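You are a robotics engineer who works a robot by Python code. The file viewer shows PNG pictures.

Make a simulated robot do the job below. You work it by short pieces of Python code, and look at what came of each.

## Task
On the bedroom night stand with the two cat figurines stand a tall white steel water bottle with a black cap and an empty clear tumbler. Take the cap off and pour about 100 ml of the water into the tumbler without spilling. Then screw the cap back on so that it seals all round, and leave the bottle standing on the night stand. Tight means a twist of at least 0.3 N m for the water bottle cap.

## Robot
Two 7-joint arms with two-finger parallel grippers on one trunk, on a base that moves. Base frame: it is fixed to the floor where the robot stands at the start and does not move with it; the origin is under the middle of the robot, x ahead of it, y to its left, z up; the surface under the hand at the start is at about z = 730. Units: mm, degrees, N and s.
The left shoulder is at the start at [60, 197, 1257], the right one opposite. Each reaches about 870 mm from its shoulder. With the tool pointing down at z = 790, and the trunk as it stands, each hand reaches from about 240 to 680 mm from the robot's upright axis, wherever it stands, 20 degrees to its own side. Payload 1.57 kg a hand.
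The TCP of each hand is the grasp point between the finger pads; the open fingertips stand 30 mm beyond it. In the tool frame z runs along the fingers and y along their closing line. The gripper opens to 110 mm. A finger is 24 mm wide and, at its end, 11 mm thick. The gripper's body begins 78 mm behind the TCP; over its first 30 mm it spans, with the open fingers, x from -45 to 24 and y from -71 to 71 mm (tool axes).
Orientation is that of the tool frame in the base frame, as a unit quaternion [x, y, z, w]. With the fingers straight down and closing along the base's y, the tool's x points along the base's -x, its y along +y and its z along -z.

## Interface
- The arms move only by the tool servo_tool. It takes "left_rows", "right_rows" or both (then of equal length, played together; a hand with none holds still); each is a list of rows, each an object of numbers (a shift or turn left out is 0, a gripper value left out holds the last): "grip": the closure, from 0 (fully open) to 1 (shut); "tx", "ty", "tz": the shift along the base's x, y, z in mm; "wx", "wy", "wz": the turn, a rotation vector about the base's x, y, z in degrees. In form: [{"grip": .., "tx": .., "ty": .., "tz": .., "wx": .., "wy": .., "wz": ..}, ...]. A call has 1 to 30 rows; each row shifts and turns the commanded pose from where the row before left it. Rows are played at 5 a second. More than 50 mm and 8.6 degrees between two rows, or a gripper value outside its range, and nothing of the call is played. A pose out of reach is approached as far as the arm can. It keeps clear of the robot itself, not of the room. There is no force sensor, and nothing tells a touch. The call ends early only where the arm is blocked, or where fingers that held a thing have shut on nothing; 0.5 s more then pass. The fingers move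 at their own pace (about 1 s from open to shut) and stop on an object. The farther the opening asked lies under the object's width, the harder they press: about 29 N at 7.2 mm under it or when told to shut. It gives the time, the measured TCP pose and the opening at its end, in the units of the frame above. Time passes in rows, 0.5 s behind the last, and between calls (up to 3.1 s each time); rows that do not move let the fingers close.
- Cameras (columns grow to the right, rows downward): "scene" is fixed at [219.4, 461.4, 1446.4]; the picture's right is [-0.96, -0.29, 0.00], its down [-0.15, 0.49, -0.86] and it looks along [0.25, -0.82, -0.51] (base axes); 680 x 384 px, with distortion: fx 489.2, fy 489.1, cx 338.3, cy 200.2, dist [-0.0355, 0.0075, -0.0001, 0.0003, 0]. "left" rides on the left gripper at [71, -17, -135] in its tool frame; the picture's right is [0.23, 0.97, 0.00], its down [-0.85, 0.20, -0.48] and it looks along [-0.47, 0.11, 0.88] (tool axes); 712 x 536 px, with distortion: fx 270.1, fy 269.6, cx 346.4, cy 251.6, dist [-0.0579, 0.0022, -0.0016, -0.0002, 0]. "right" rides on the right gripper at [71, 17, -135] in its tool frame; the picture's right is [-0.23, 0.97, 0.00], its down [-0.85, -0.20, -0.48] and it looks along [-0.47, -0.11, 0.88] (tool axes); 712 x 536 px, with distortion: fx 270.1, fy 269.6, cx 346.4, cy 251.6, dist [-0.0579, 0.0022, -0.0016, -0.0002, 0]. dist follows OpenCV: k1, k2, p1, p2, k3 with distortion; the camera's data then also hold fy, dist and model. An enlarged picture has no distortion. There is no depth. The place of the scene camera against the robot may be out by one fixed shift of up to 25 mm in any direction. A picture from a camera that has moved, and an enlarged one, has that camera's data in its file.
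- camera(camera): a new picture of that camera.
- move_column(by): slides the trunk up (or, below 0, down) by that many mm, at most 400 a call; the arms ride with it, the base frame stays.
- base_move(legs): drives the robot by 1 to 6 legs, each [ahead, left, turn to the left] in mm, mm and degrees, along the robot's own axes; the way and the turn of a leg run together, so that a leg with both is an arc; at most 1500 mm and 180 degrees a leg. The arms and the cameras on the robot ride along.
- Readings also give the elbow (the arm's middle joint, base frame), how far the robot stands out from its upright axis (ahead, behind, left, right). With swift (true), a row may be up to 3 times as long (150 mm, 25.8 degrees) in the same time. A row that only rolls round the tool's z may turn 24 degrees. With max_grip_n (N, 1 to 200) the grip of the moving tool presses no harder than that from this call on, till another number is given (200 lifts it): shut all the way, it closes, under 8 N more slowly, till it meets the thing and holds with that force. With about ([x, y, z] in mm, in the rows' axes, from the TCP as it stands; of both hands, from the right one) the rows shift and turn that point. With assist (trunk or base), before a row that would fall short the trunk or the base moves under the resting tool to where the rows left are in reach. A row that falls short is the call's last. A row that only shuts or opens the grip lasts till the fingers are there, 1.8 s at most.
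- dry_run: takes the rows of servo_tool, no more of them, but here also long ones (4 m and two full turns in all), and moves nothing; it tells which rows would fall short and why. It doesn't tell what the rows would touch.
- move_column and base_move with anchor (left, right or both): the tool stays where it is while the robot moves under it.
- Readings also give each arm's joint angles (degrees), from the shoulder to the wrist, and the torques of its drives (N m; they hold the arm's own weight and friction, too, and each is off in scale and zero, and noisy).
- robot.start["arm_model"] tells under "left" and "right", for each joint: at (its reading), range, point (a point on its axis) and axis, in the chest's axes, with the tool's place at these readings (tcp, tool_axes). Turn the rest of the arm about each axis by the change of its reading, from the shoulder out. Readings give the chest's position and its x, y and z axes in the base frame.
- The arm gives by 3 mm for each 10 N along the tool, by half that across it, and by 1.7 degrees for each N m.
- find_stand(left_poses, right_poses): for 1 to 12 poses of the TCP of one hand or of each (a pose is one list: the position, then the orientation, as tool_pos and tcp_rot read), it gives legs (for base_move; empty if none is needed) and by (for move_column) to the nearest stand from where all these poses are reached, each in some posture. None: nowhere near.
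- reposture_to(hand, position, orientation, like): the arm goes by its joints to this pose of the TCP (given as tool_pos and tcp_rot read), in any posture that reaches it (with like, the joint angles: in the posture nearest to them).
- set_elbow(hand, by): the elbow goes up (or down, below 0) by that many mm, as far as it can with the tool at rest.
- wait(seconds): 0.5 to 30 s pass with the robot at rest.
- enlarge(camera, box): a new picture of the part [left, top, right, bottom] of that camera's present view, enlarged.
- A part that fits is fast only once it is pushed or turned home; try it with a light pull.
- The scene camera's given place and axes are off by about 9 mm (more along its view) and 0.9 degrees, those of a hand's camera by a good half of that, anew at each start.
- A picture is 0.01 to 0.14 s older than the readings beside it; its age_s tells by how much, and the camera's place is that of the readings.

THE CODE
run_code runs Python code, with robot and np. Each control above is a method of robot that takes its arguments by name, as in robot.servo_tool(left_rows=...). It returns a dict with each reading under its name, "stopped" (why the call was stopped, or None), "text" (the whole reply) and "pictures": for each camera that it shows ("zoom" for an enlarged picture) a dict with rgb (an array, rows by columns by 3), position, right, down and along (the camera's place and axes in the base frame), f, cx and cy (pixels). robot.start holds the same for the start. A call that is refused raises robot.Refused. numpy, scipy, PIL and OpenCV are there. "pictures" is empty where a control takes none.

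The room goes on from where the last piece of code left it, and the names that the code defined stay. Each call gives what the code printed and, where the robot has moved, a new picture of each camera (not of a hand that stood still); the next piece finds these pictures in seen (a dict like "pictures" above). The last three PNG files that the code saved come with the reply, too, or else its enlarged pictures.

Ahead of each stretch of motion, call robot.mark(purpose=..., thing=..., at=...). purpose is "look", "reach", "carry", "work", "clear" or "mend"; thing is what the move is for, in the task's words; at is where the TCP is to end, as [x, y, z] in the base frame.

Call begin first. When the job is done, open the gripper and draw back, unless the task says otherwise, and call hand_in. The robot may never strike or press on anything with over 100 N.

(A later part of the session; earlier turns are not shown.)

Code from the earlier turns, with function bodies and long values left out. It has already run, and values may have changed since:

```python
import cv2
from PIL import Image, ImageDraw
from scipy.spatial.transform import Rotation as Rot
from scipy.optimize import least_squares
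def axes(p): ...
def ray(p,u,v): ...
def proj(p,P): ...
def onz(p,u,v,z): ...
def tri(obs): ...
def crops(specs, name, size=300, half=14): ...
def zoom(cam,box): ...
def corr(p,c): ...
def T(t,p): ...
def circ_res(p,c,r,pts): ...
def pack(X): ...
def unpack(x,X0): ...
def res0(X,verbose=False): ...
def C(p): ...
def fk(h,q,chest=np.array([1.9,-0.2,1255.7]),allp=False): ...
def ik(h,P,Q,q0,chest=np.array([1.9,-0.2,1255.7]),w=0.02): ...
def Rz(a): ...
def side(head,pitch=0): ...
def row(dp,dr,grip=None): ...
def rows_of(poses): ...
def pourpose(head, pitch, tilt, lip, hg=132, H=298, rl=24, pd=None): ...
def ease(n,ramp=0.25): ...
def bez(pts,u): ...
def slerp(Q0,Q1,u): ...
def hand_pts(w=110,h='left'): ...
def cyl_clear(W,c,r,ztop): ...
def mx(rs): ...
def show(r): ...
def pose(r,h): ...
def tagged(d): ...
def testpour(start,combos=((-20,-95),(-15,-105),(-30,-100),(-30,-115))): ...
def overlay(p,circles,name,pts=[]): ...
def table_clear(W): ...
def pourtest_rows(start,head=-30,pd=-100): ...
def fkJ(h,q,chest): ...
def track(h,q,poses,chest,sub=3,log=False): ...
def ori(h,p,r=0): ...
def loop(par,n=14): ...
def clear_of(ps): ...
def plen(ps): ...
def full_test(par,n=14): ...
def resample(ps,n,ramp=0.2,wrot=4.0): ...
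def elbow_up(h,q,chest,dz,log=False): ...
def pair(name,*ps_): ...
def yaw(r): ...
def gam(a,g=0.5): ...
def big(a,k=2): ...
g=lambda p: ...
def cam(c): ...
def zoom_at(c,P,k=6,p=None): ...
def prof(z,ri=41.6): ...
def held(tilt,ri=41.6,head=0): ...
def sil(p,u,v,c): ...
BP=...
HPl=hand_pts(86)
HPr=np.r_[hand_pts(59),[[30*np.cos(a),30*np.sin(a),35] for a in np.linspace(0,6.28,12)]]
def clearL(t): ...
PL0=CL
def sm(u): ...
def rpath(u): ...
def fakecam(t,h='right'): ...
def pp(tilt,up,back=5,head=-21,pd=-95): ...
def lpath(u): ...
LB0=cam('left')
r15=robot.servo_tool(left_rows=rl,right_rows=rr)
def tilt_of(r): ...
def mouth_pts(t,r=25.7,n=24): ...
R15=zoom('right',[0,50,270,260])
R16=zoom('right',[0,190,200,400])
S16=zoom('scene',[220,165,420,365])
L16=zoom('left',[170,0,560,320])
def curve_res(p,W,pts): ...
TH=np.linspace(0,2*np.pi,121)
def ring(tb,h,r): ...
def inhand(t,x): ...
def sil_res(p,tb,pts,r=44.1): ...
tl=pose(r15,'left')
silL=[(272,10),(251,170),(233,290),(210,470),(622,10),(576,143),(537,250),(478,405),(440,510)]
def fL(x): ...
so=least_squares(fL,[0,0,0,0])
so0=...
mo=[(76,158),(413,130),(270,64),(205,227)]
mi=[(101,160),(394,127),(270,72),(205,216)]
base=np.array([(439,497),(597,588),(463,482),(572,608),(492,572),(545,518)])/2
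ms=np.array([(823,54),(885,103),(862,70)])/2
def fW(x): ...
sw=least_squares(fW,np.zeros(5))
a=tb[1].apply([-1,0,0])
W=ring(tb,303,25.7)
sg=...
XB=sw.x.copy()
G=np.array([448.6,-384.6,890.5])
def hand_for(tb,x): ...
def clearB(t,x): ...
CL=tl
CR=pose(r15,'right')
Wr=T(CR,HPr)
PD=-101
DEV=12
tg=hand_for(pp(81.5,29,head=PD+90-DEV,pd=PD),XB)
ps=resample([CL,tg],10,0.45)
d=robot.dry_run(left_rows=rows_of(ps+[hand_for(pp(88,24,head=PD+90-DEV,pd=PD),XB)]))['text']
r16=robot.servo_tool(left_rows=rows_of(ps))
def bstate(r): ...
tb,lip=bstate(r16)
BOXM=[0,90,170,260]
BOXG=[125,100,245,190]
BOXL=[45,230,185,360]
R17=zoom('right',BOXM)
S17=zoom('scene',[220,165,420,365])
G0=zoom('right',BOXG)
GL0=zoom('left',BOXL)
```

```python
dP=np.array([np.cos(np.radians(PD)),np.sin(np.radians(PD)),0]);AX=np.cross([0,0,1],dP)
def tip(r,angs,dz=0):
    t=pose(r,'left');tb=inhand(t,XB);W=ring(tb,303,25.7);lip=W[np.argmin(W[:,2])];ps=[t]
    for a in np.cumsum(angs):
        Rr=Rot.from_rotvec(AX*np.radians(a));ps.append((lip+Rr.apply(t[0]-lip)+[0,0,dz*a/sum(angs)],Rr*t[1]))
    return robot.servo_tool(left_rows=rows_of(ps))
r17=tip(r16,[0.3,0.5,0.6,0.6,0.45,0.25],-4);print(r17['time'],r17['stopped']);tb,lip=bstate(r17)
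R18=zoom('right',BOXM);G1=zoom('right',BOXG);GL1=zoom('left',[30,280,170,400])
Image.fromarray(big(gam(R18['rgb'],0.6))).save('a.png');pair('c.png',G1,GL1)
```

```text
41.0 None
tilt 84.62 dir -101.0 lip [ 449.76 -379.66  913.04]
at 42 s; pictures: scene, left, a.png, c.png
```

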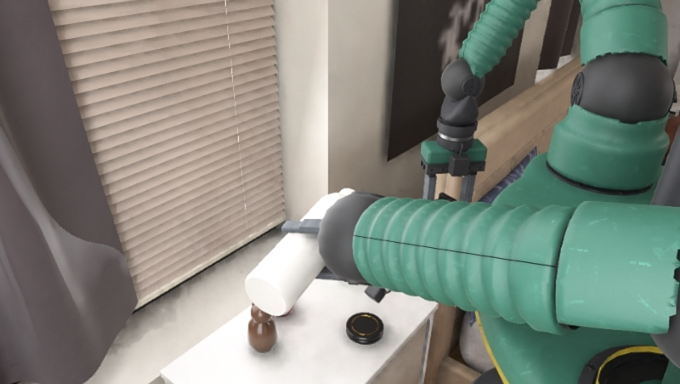

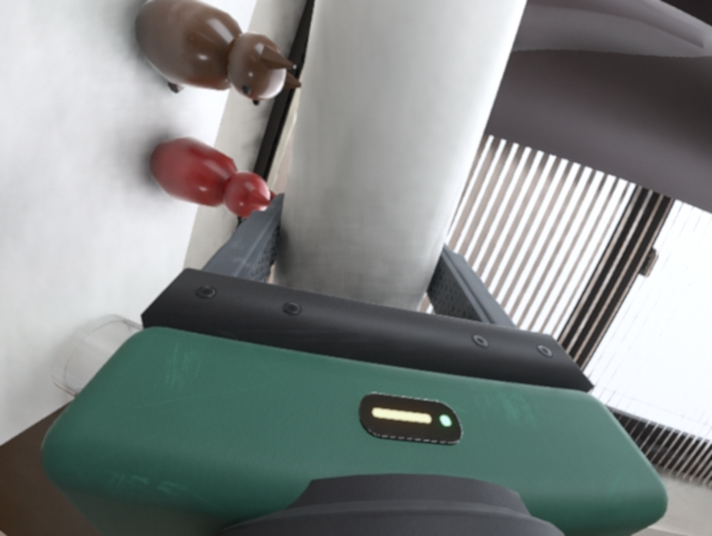

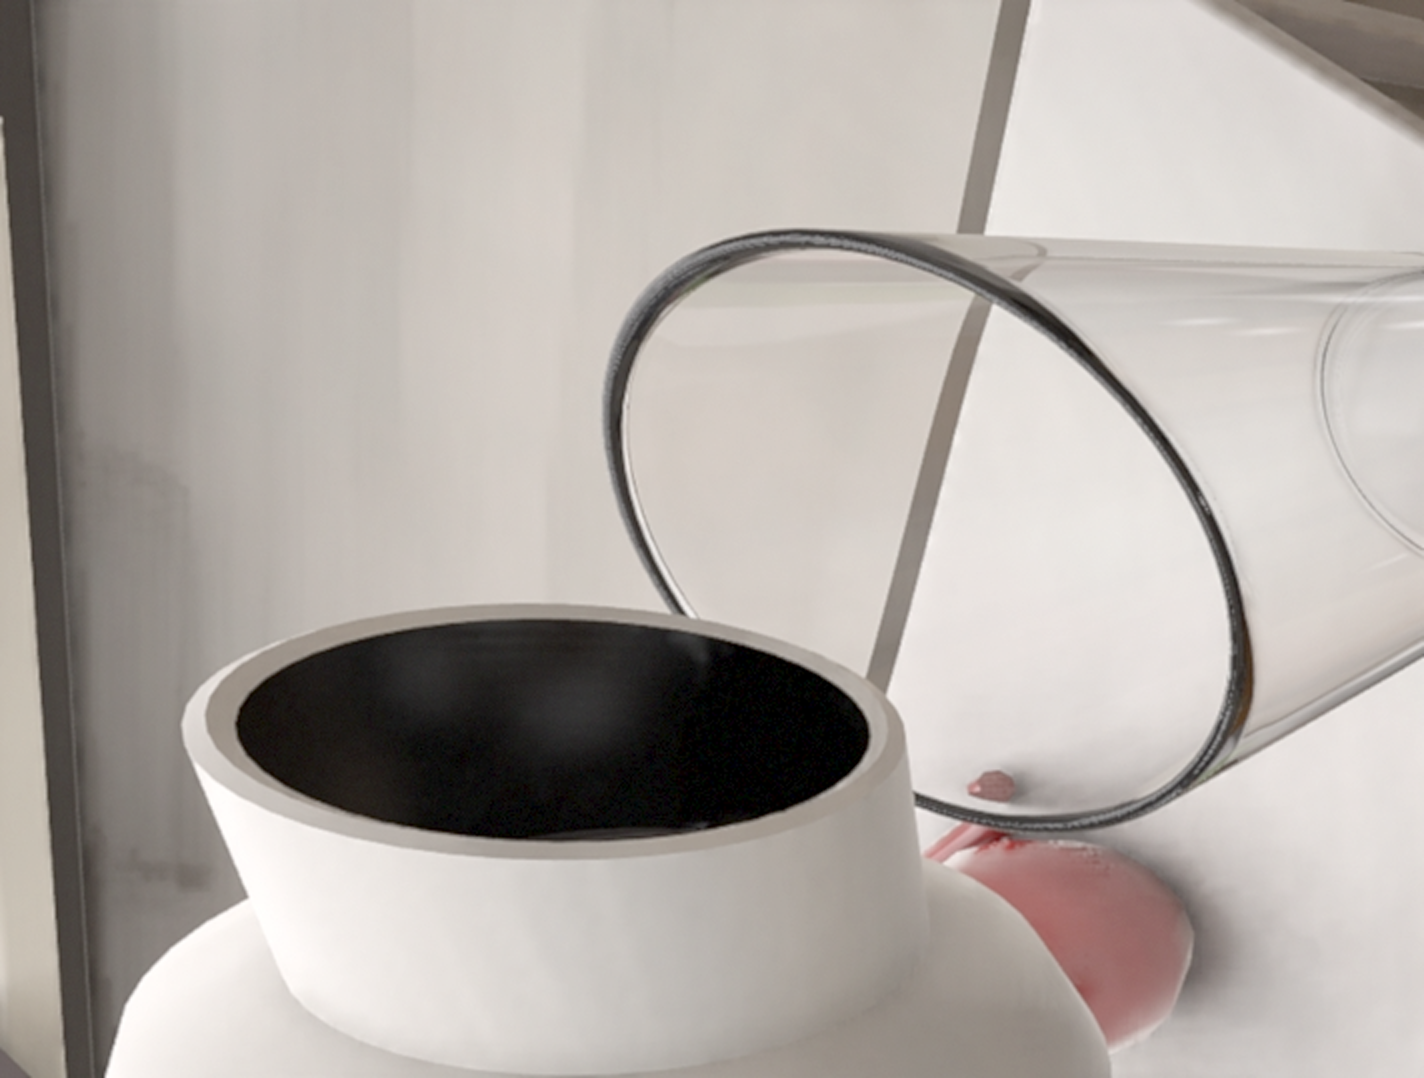

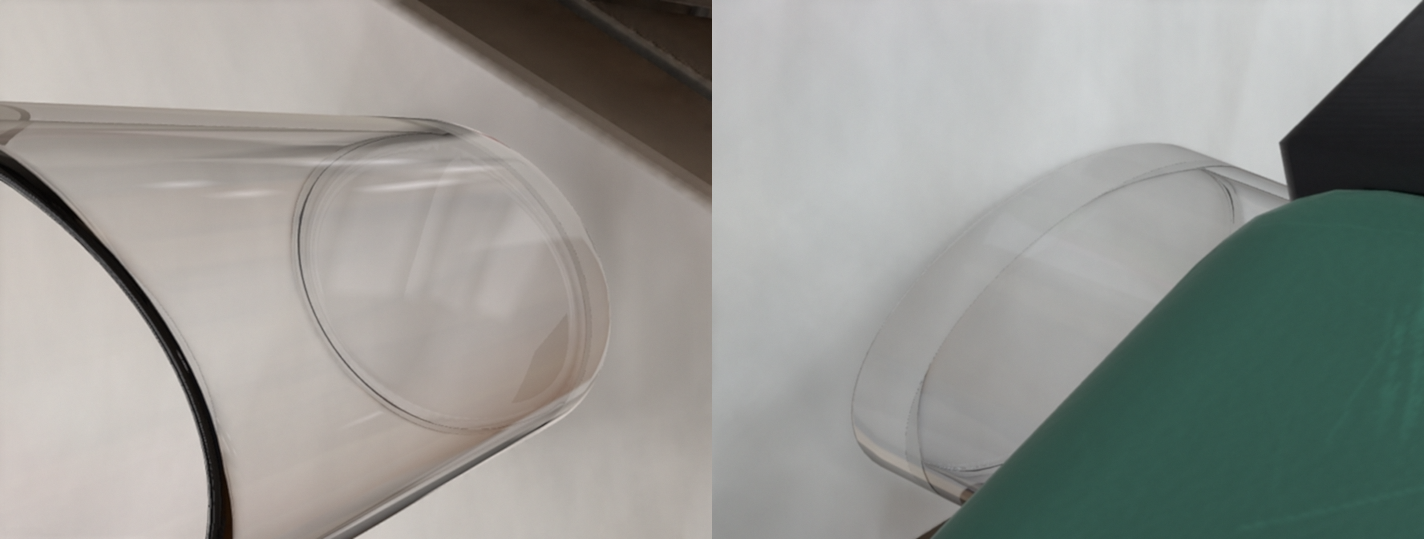

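```python
def gray(p): return cv2.GaussianBlur(p['rgb'].astype(np.float32).mean(2),(0,0),1.5)
def change(a,b):
    A,Bq=gray(a),gray(b);Bq*=np.median(A[450:530,300:700])/np.median(Bq[450:530,300:700]);D=np.abs(A-Bq)[130:430,220:600];return (D>6).sum()
print('base',change(G0,G1));rp=r17
for i in range(3):
    rp=tip(rp,[0.2,0.3,0.2]);tb,lip=bstate(rp);G2=zoom('right',BOXG);c=change(G0,G2);print(rp['time'],c)
    if c>150: break
R19=zoom('right',BOXM);GL2=zoom('left',[30,280,170,400])
Image.fromarray(big(gam(R19['rgb'],0.6))).save('a.png');pair('c.png',G2,GL2)
```

```text
base 351
tilt 85.35 dir -101.0 lip [ 450.07 -378.85  913.27]
42.9 465
at 44 s; pictures: scene, a.png, c.png
```

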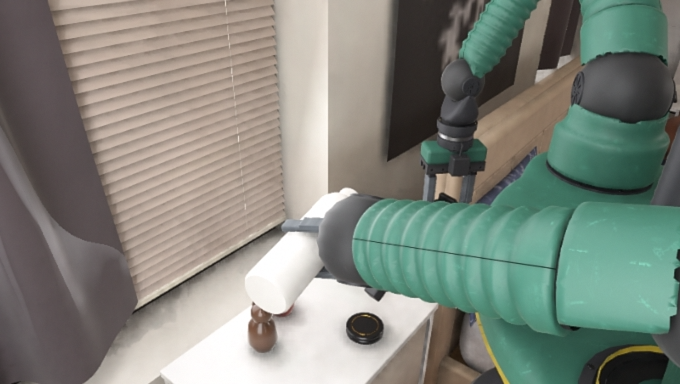

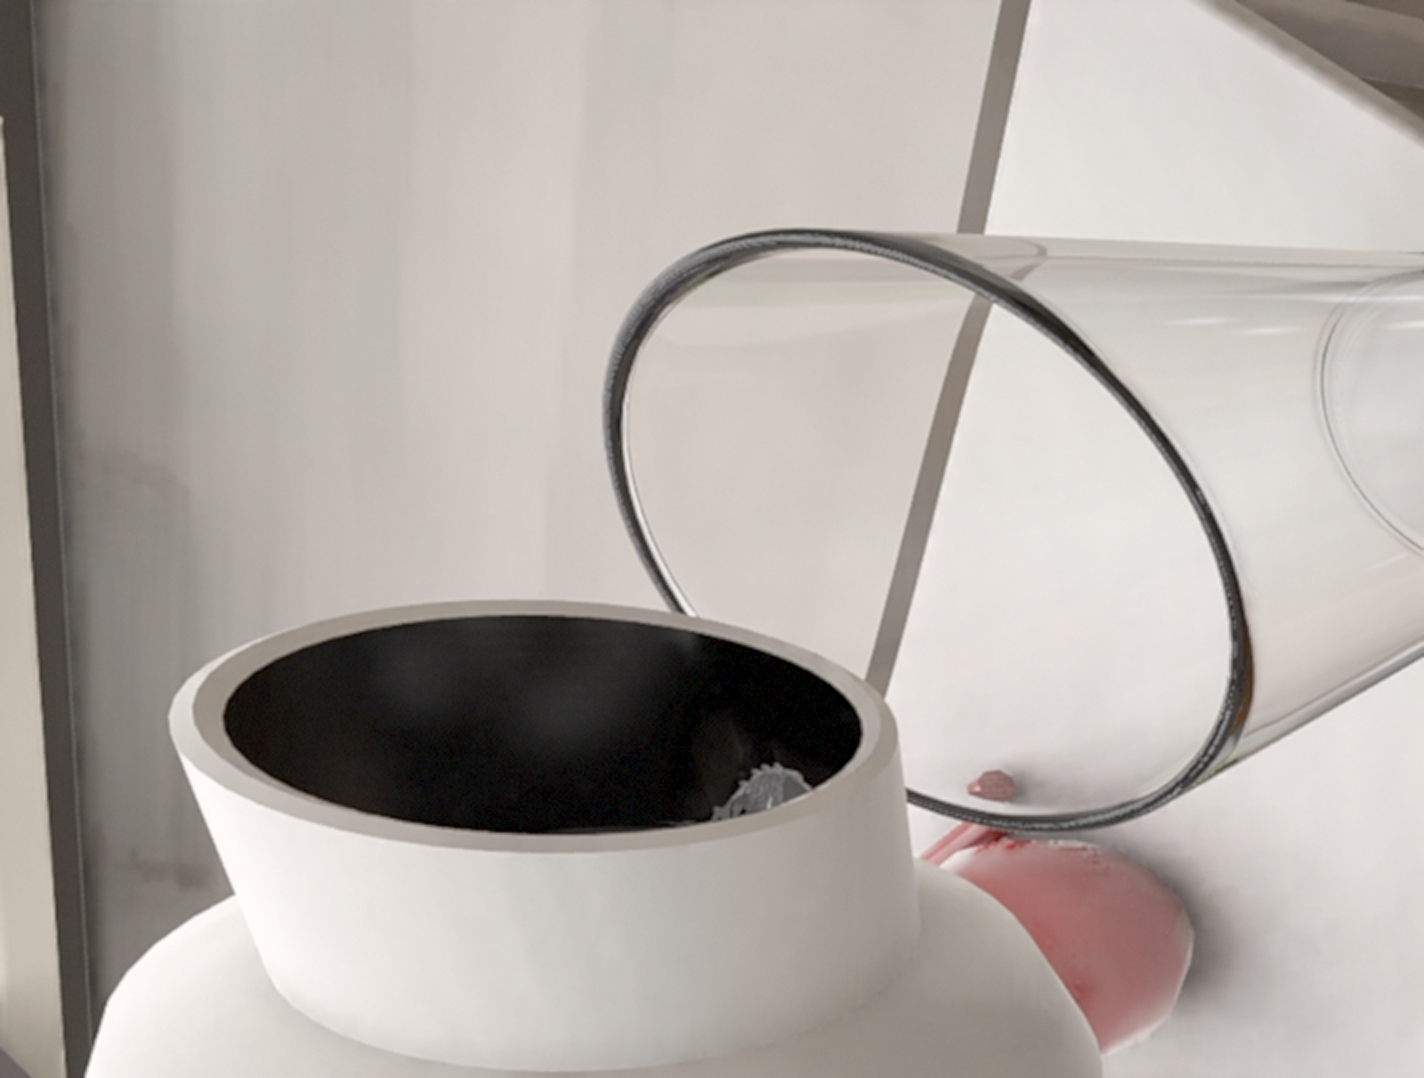

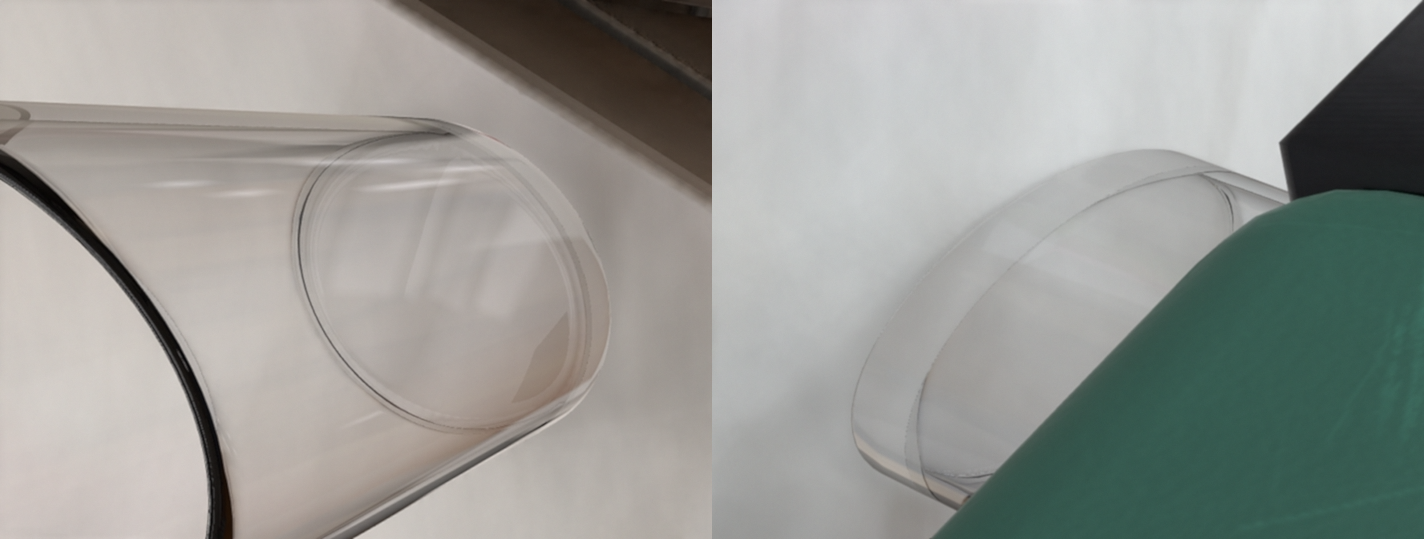

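```python
def zoomt(cam_,box):
    r=robot.enlarge(camera=cam_,box=[float(b) for b in box]);p=r['pictures']['zoom'];p['cam']=cam_;p['t']=r.get('time');return p
rp=tip(rp,[0.25,0.4,0.4,0.4,0.25]);tb,lip=bstate(rp);print(rp['time'])
G3=zoomt('right',BOXG);R20=zoomt('right',[0,80,250,260]);GL3=zoomt('left',[30,280,170,400]);G4=zoomt('right',BOXG)
print(G3['t'],G4['t'])
Image.fromarray(big(gam(R20['rgb'],0.8))).save('a.png');pair('b.png',G3,G4);Image.fromarray(GL3['rgb']).save('c.png')
```

```text
tilt 86.79 dir -101.2 lip [ 449.9  -380.21  914.7 ]
44.8
None None
at 47 s; pictures: scene, left, a.png, b.png, c.png
```

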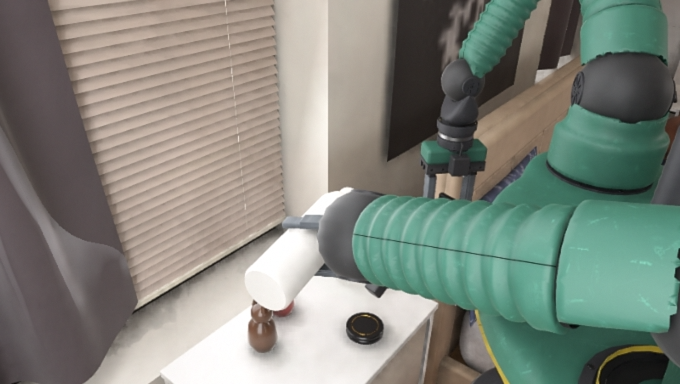

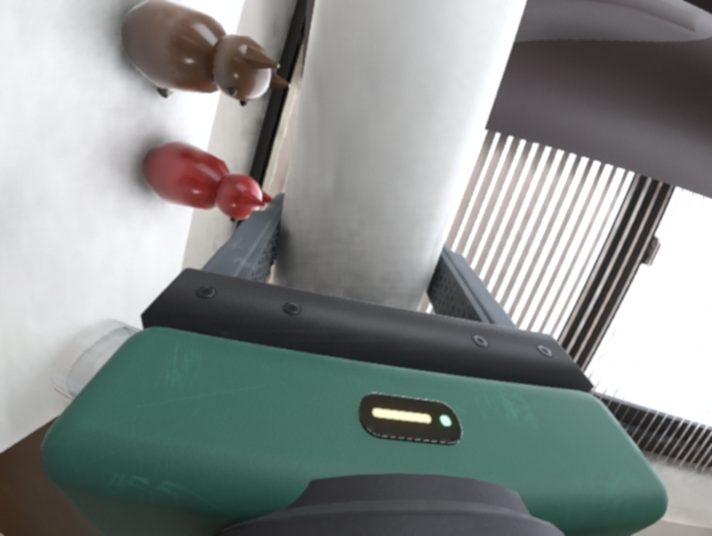

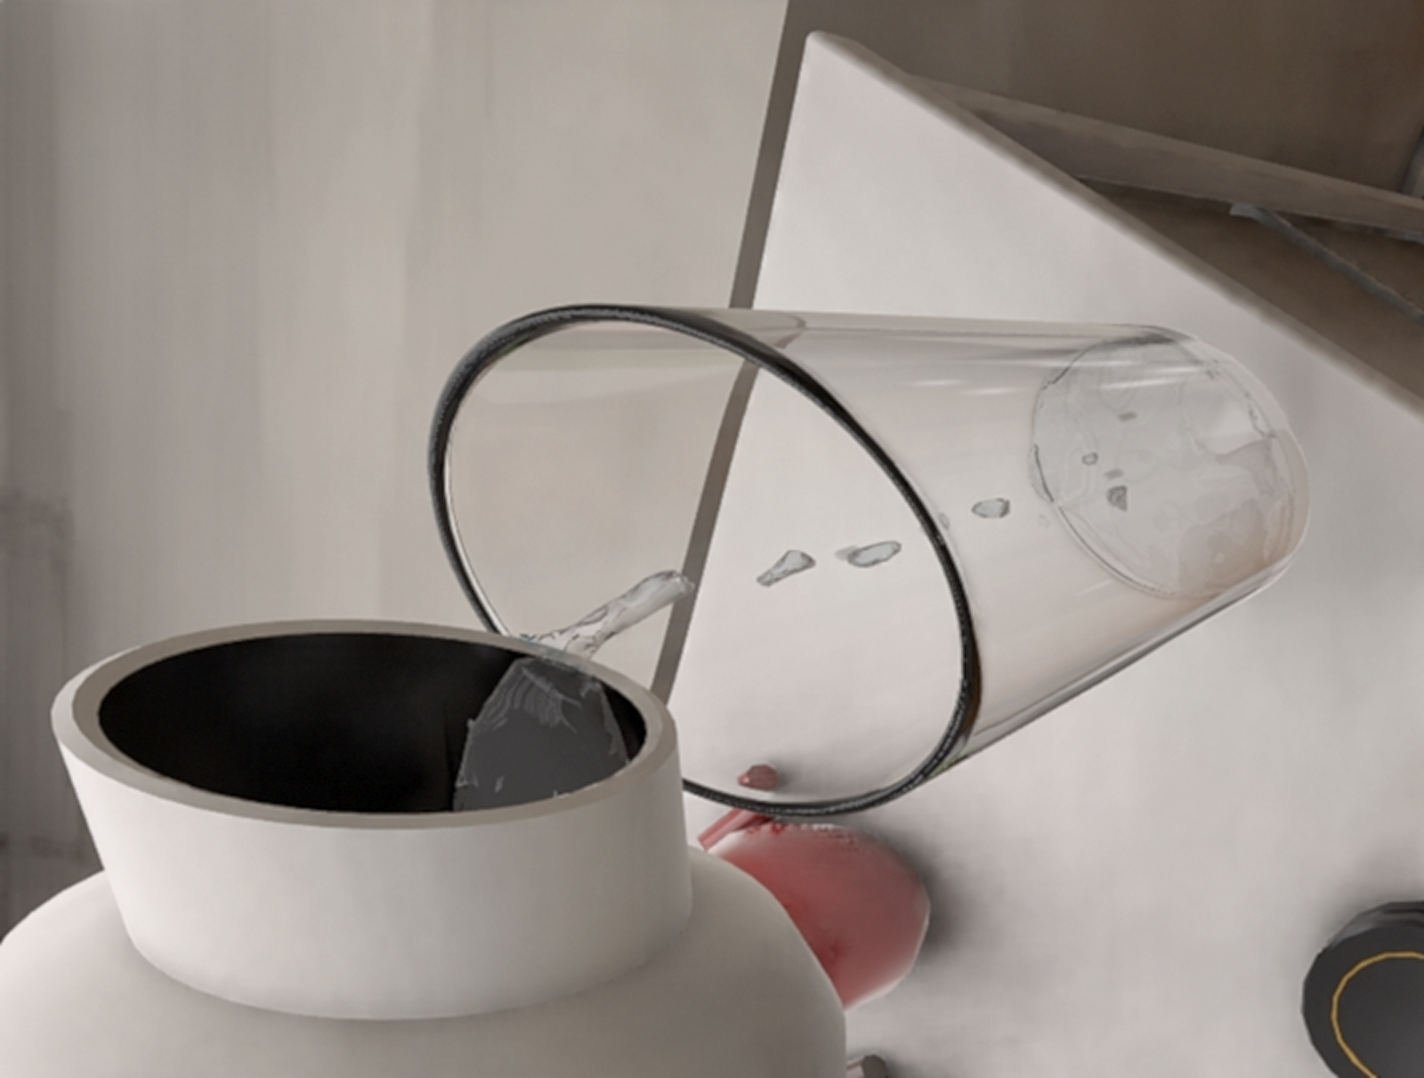

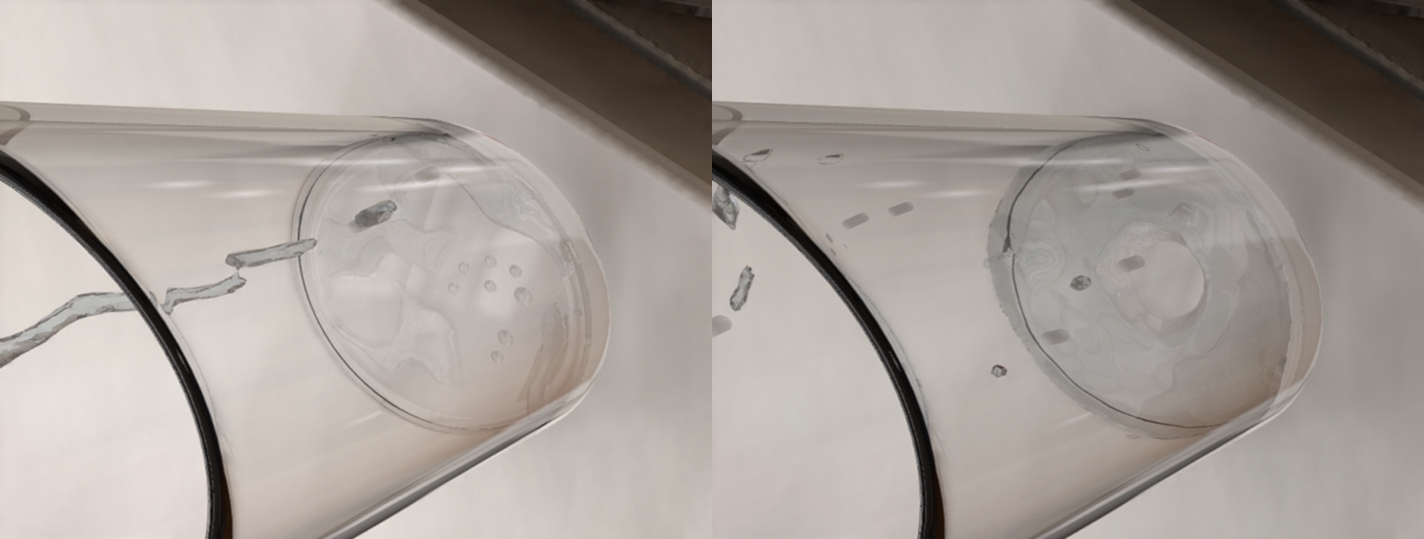

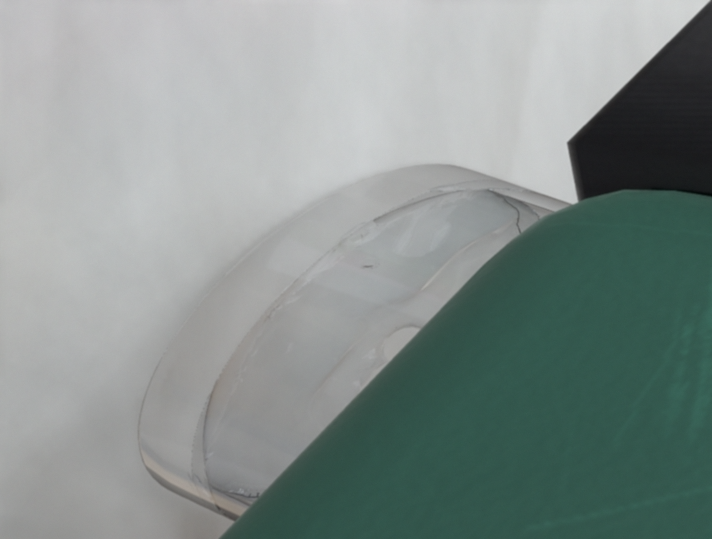

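```python
G5=zoomt('right',BOXG)
ZF=742.5
sf=least_squares(lambda x:circ_res(C(G0),[x[0],x[1],ZF],x[2],[(299,245),(312,185),(345,152),(315,320),(360,385),(410,416),(584,320),(565,240),(470,430)]),[449,-385,33]);print(sf.x,sf.fun);GF=sf.x
def vol(h): r0_=32.85;r1_=r0_+0.030*h;return np.pi*h*(r0_**2+r0_*r1_+r1_**2)/3/1000
def lvl(v): return float(np.interp(v,vol(np.arange(80.)),np.arange(80.)))
def lring(h): return ([GF[0]+(G[0]-GF[0])*h/148,GF[1]+(G[1]-GF[1])*h/148,ZF+h],GF[2]+0.03*h)
def tint(p):
    a=cv2.GaussianBlur(p['rgb'].astype(np.float32),(0,0),2);t=np.log((a[...,2]+a[...,1]+2)/(2*a[...,0]+2));return t-np.median(t[460:530,450:700])
def tmap(p): return tint(p)-tint(G0)
overlay(G5,[lring(lvl(v)) for v in(0,50,100)],'a.png')
Image.fromarray(np.hstack([np.clip(128+tmap(p)*2000,0,255).astype(np.uint8) for p in(G4,G5)])).save('b.png')
for v in(0,25,50,75,90,100,110):
    c,r_=lring(lvl(v));U=proj(C(G0),np.c_[c[0]+r_*np.cos(TH),c[1]+r_*np.sin(TH),np.full(121,c[2])]);print(v,round(lvl(v),1),U[np.argmin(U[:,0])].round(),U[np.argmax(U[:,0])].round())
```

```text
[ 448.5  -385.5    31.62] [-1.98  0.65 -0.23 -0.07  2.88  0.39 -0.93  1.45 -1.63]
0 0.0 [297. 246.] [585. 319.]
25 7.3 [277. 248.] [573. 324.]
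50 14.6 [256. 251.] [561. 328.]
75 21.7 [235. 254.] [548. 341.]
90 25.9 [222. 256.] [540. 345.]
100 28.7 [213. 257.] [535. 347.]
110 31.5 [204. 259.] [530. 349.]
at 51 s; pictures: a.png, b.png
```

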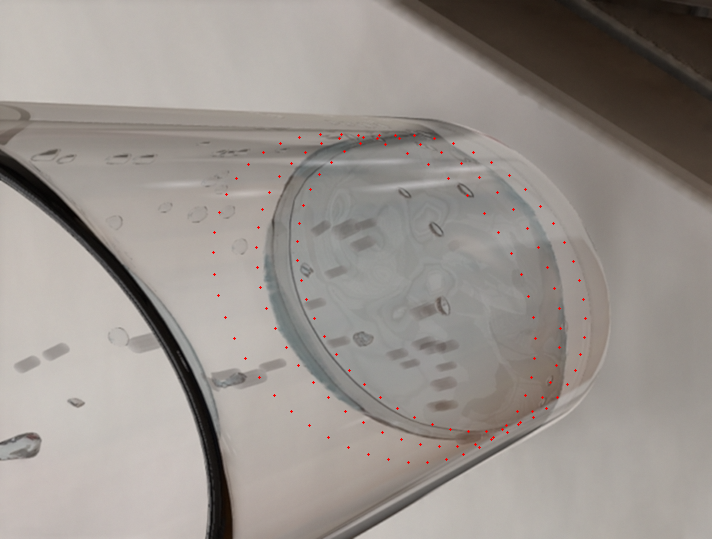

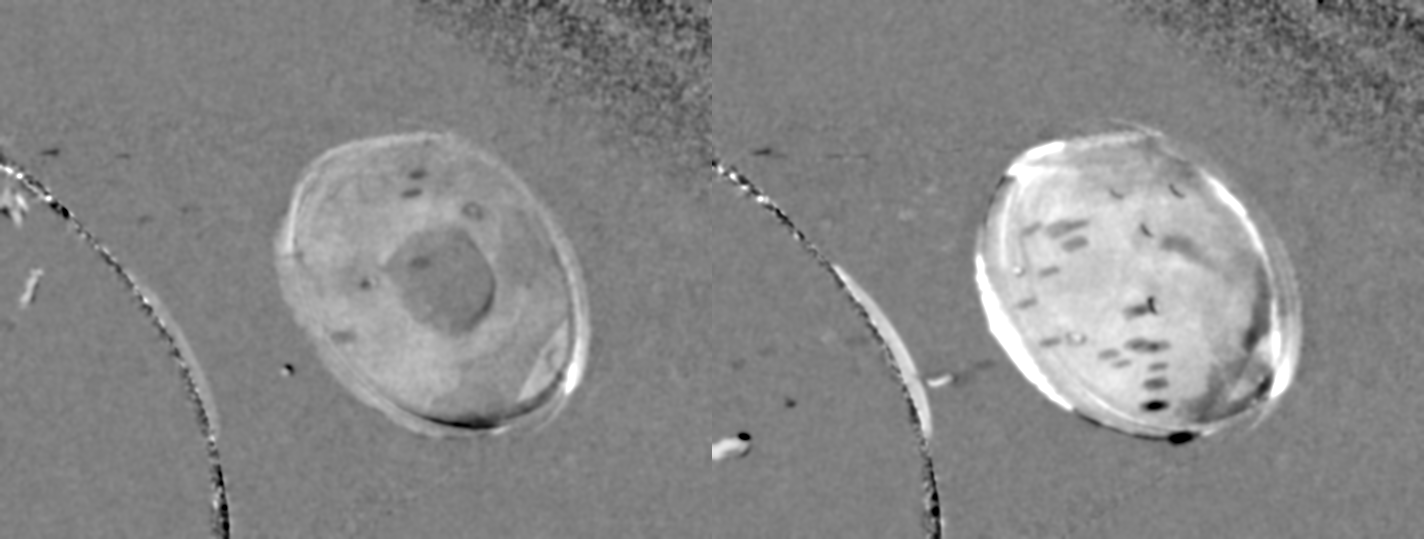

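```python
from scipy.ndimage import map_coordinates
cg=C(G0);az=np.arctan2(*(G-cg['position'])[[1,0]]);thf=az+np.radians(np.linspace(-50,50,60))
def level(p):
    D=np.clip(tmap(p),0,0.03);hs=np.arange(2,42,0.25);m=[]
    for h in hs:
        c,r_=lring(h);U=proj(cg,np.c_[c[0]+r_*np.cos(thf),c[1]+r_*np.sin(thf),np.full(60,c[2])]);m.append(np.mean(map_coordinates(D,[U[:,1],U[:,0]],order=1)>0.014))
    m=np.array(m);i=np.where(m>0.5)[0];return vol(hs[i[-1]]) if len(i) else 0
print('check',level(G4),level(G5));assert 34<level(G5)<48
hist=[];added=0
for i in range(12):
    Gx=zoomt('right',BOXG);v=level(Gx);hist.append(Gx);print(i,'ml',round(v,1),'added',round(added,2))
    if v>=93: break
    if i==0: a=[0.1,0.15,0.15,0.15,0.1]
    elif added<1.35 and v<82: a=[0.1,0.1]
    elif added<1.6 and v-vprev<2.5: a=[0.08,0.07]
    else: a=None
    if a: rp=tip(rp,a);added+=sum(a);bstate(rp)
    else: rp=robot.wait(seconds=0.5)
    print('   t',rp['time']);vprev=v
if v>=93:
    rp=tip(rp,[-1.0,-1.5,-1.5,-1.0],4);bstate(rp);rp=robot.wait(seconds=1.0)
G6=zoomt('right',BOXG);print('final',level(G6));R21=zoomt('right',[0,50,290,270])
overlay(G6,[lring(lvl(v)) for v in(0,100)],'a.png');pair('b.png',hist[len(hist)//2],hist[-1]);Image.fromarray(big(R21['rgb'])).save('c.png')
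```

```text
check 18.739710252215716 44.59742444758192
0 ml 57.7 added 0
tilt 87.56 dir -101.2 lip [ 449.83 -378.96  912.9 ]
   t 56.7
1 ml 67.3 added 0.65
tilt 87.56 dir -101.2 lip [ 450.03 -378.56  913.3 ]
   t 58.0
2 ml 80.5 added 0.85
tilt 88.13 dir -101.1 lip [ 449.49 -379.61  912.12]
   t 59.4
3 ml 76.1 added 1.05
tilt 88.01 dir -101.2 lip [ 448.9  -379.18  914.29]
   t 61.1
4 ml 99.2 added 1.25
tilt 82.99 dir -101.2 lip [ 448.4  -378.9   918.26]
final 101.83471810539756
at 65 s; pictures: scene, left, a.png, b.png, c.png
```

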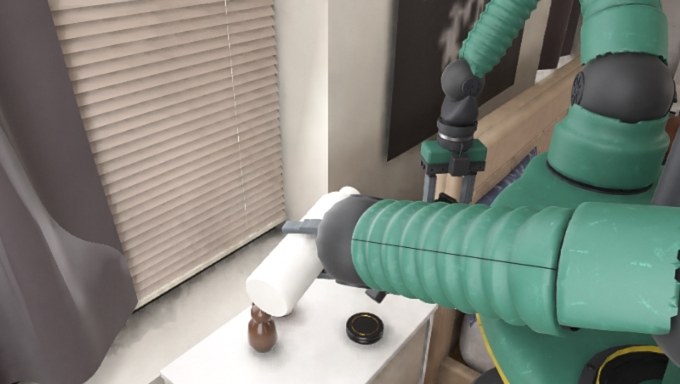

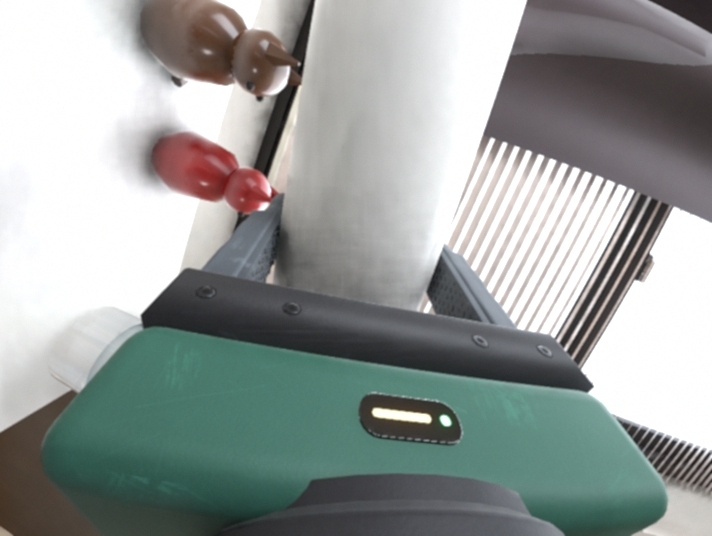

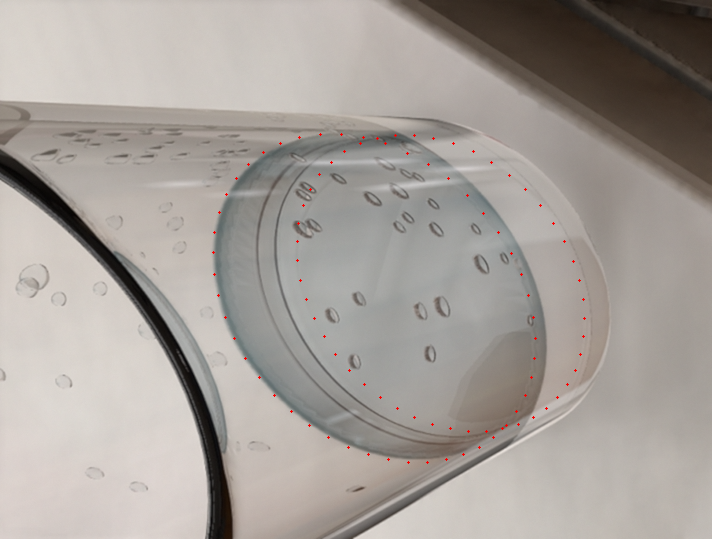

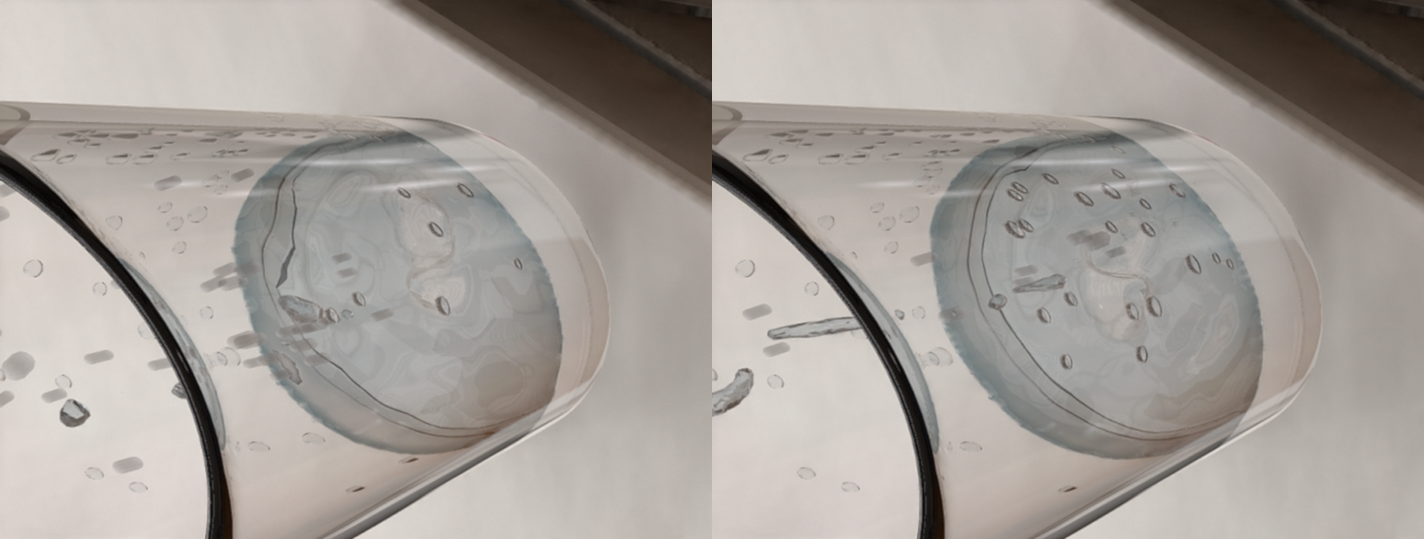

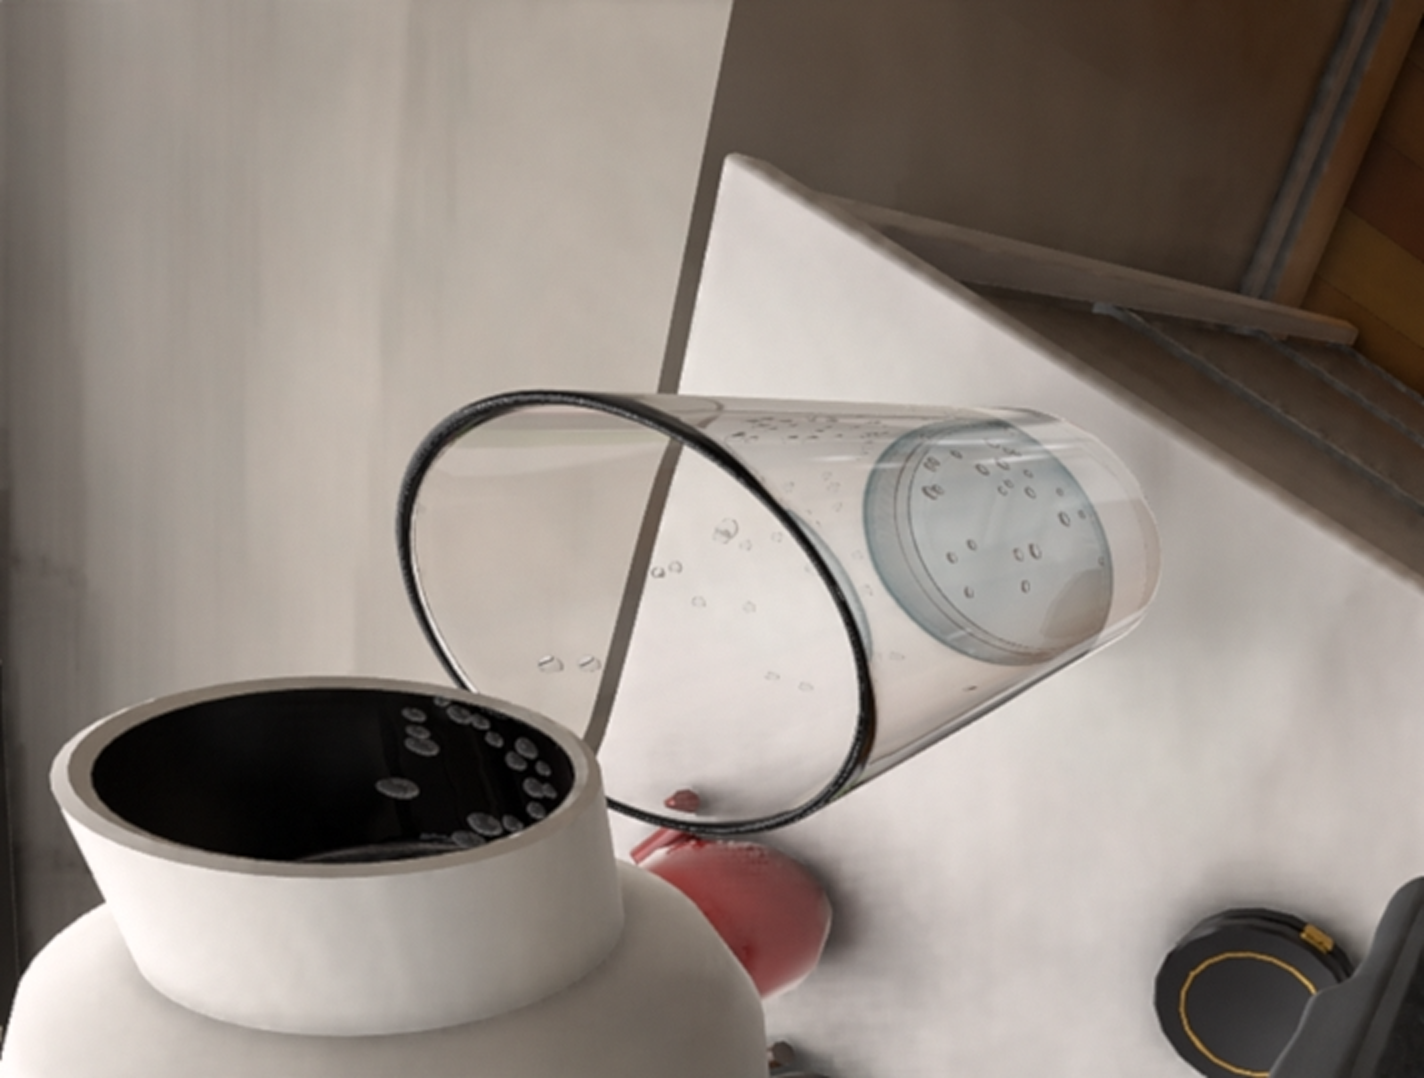

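```python
G7=zoomt('right',BOXG);GL7=zoomt('left',[35,300,155,400]);rw=rp
def enh(p,lo=90,hi=210): return np.clip((p['rgb'].astype(float)-lo)/(hi-lo)*255,0,255).astype(np.uint8)
Image.fromarray(big(enh(G7)[90:490,180:630],3)).save('a.png');Image.fromarray(big(enh(G0)[90:490,180:630],3)).save('b.png');Image.fromarray(big(enh(GL7,110,215))).save('c.png')
```

```text
at 65 s; pictures: a.png, b.png, c.png
```

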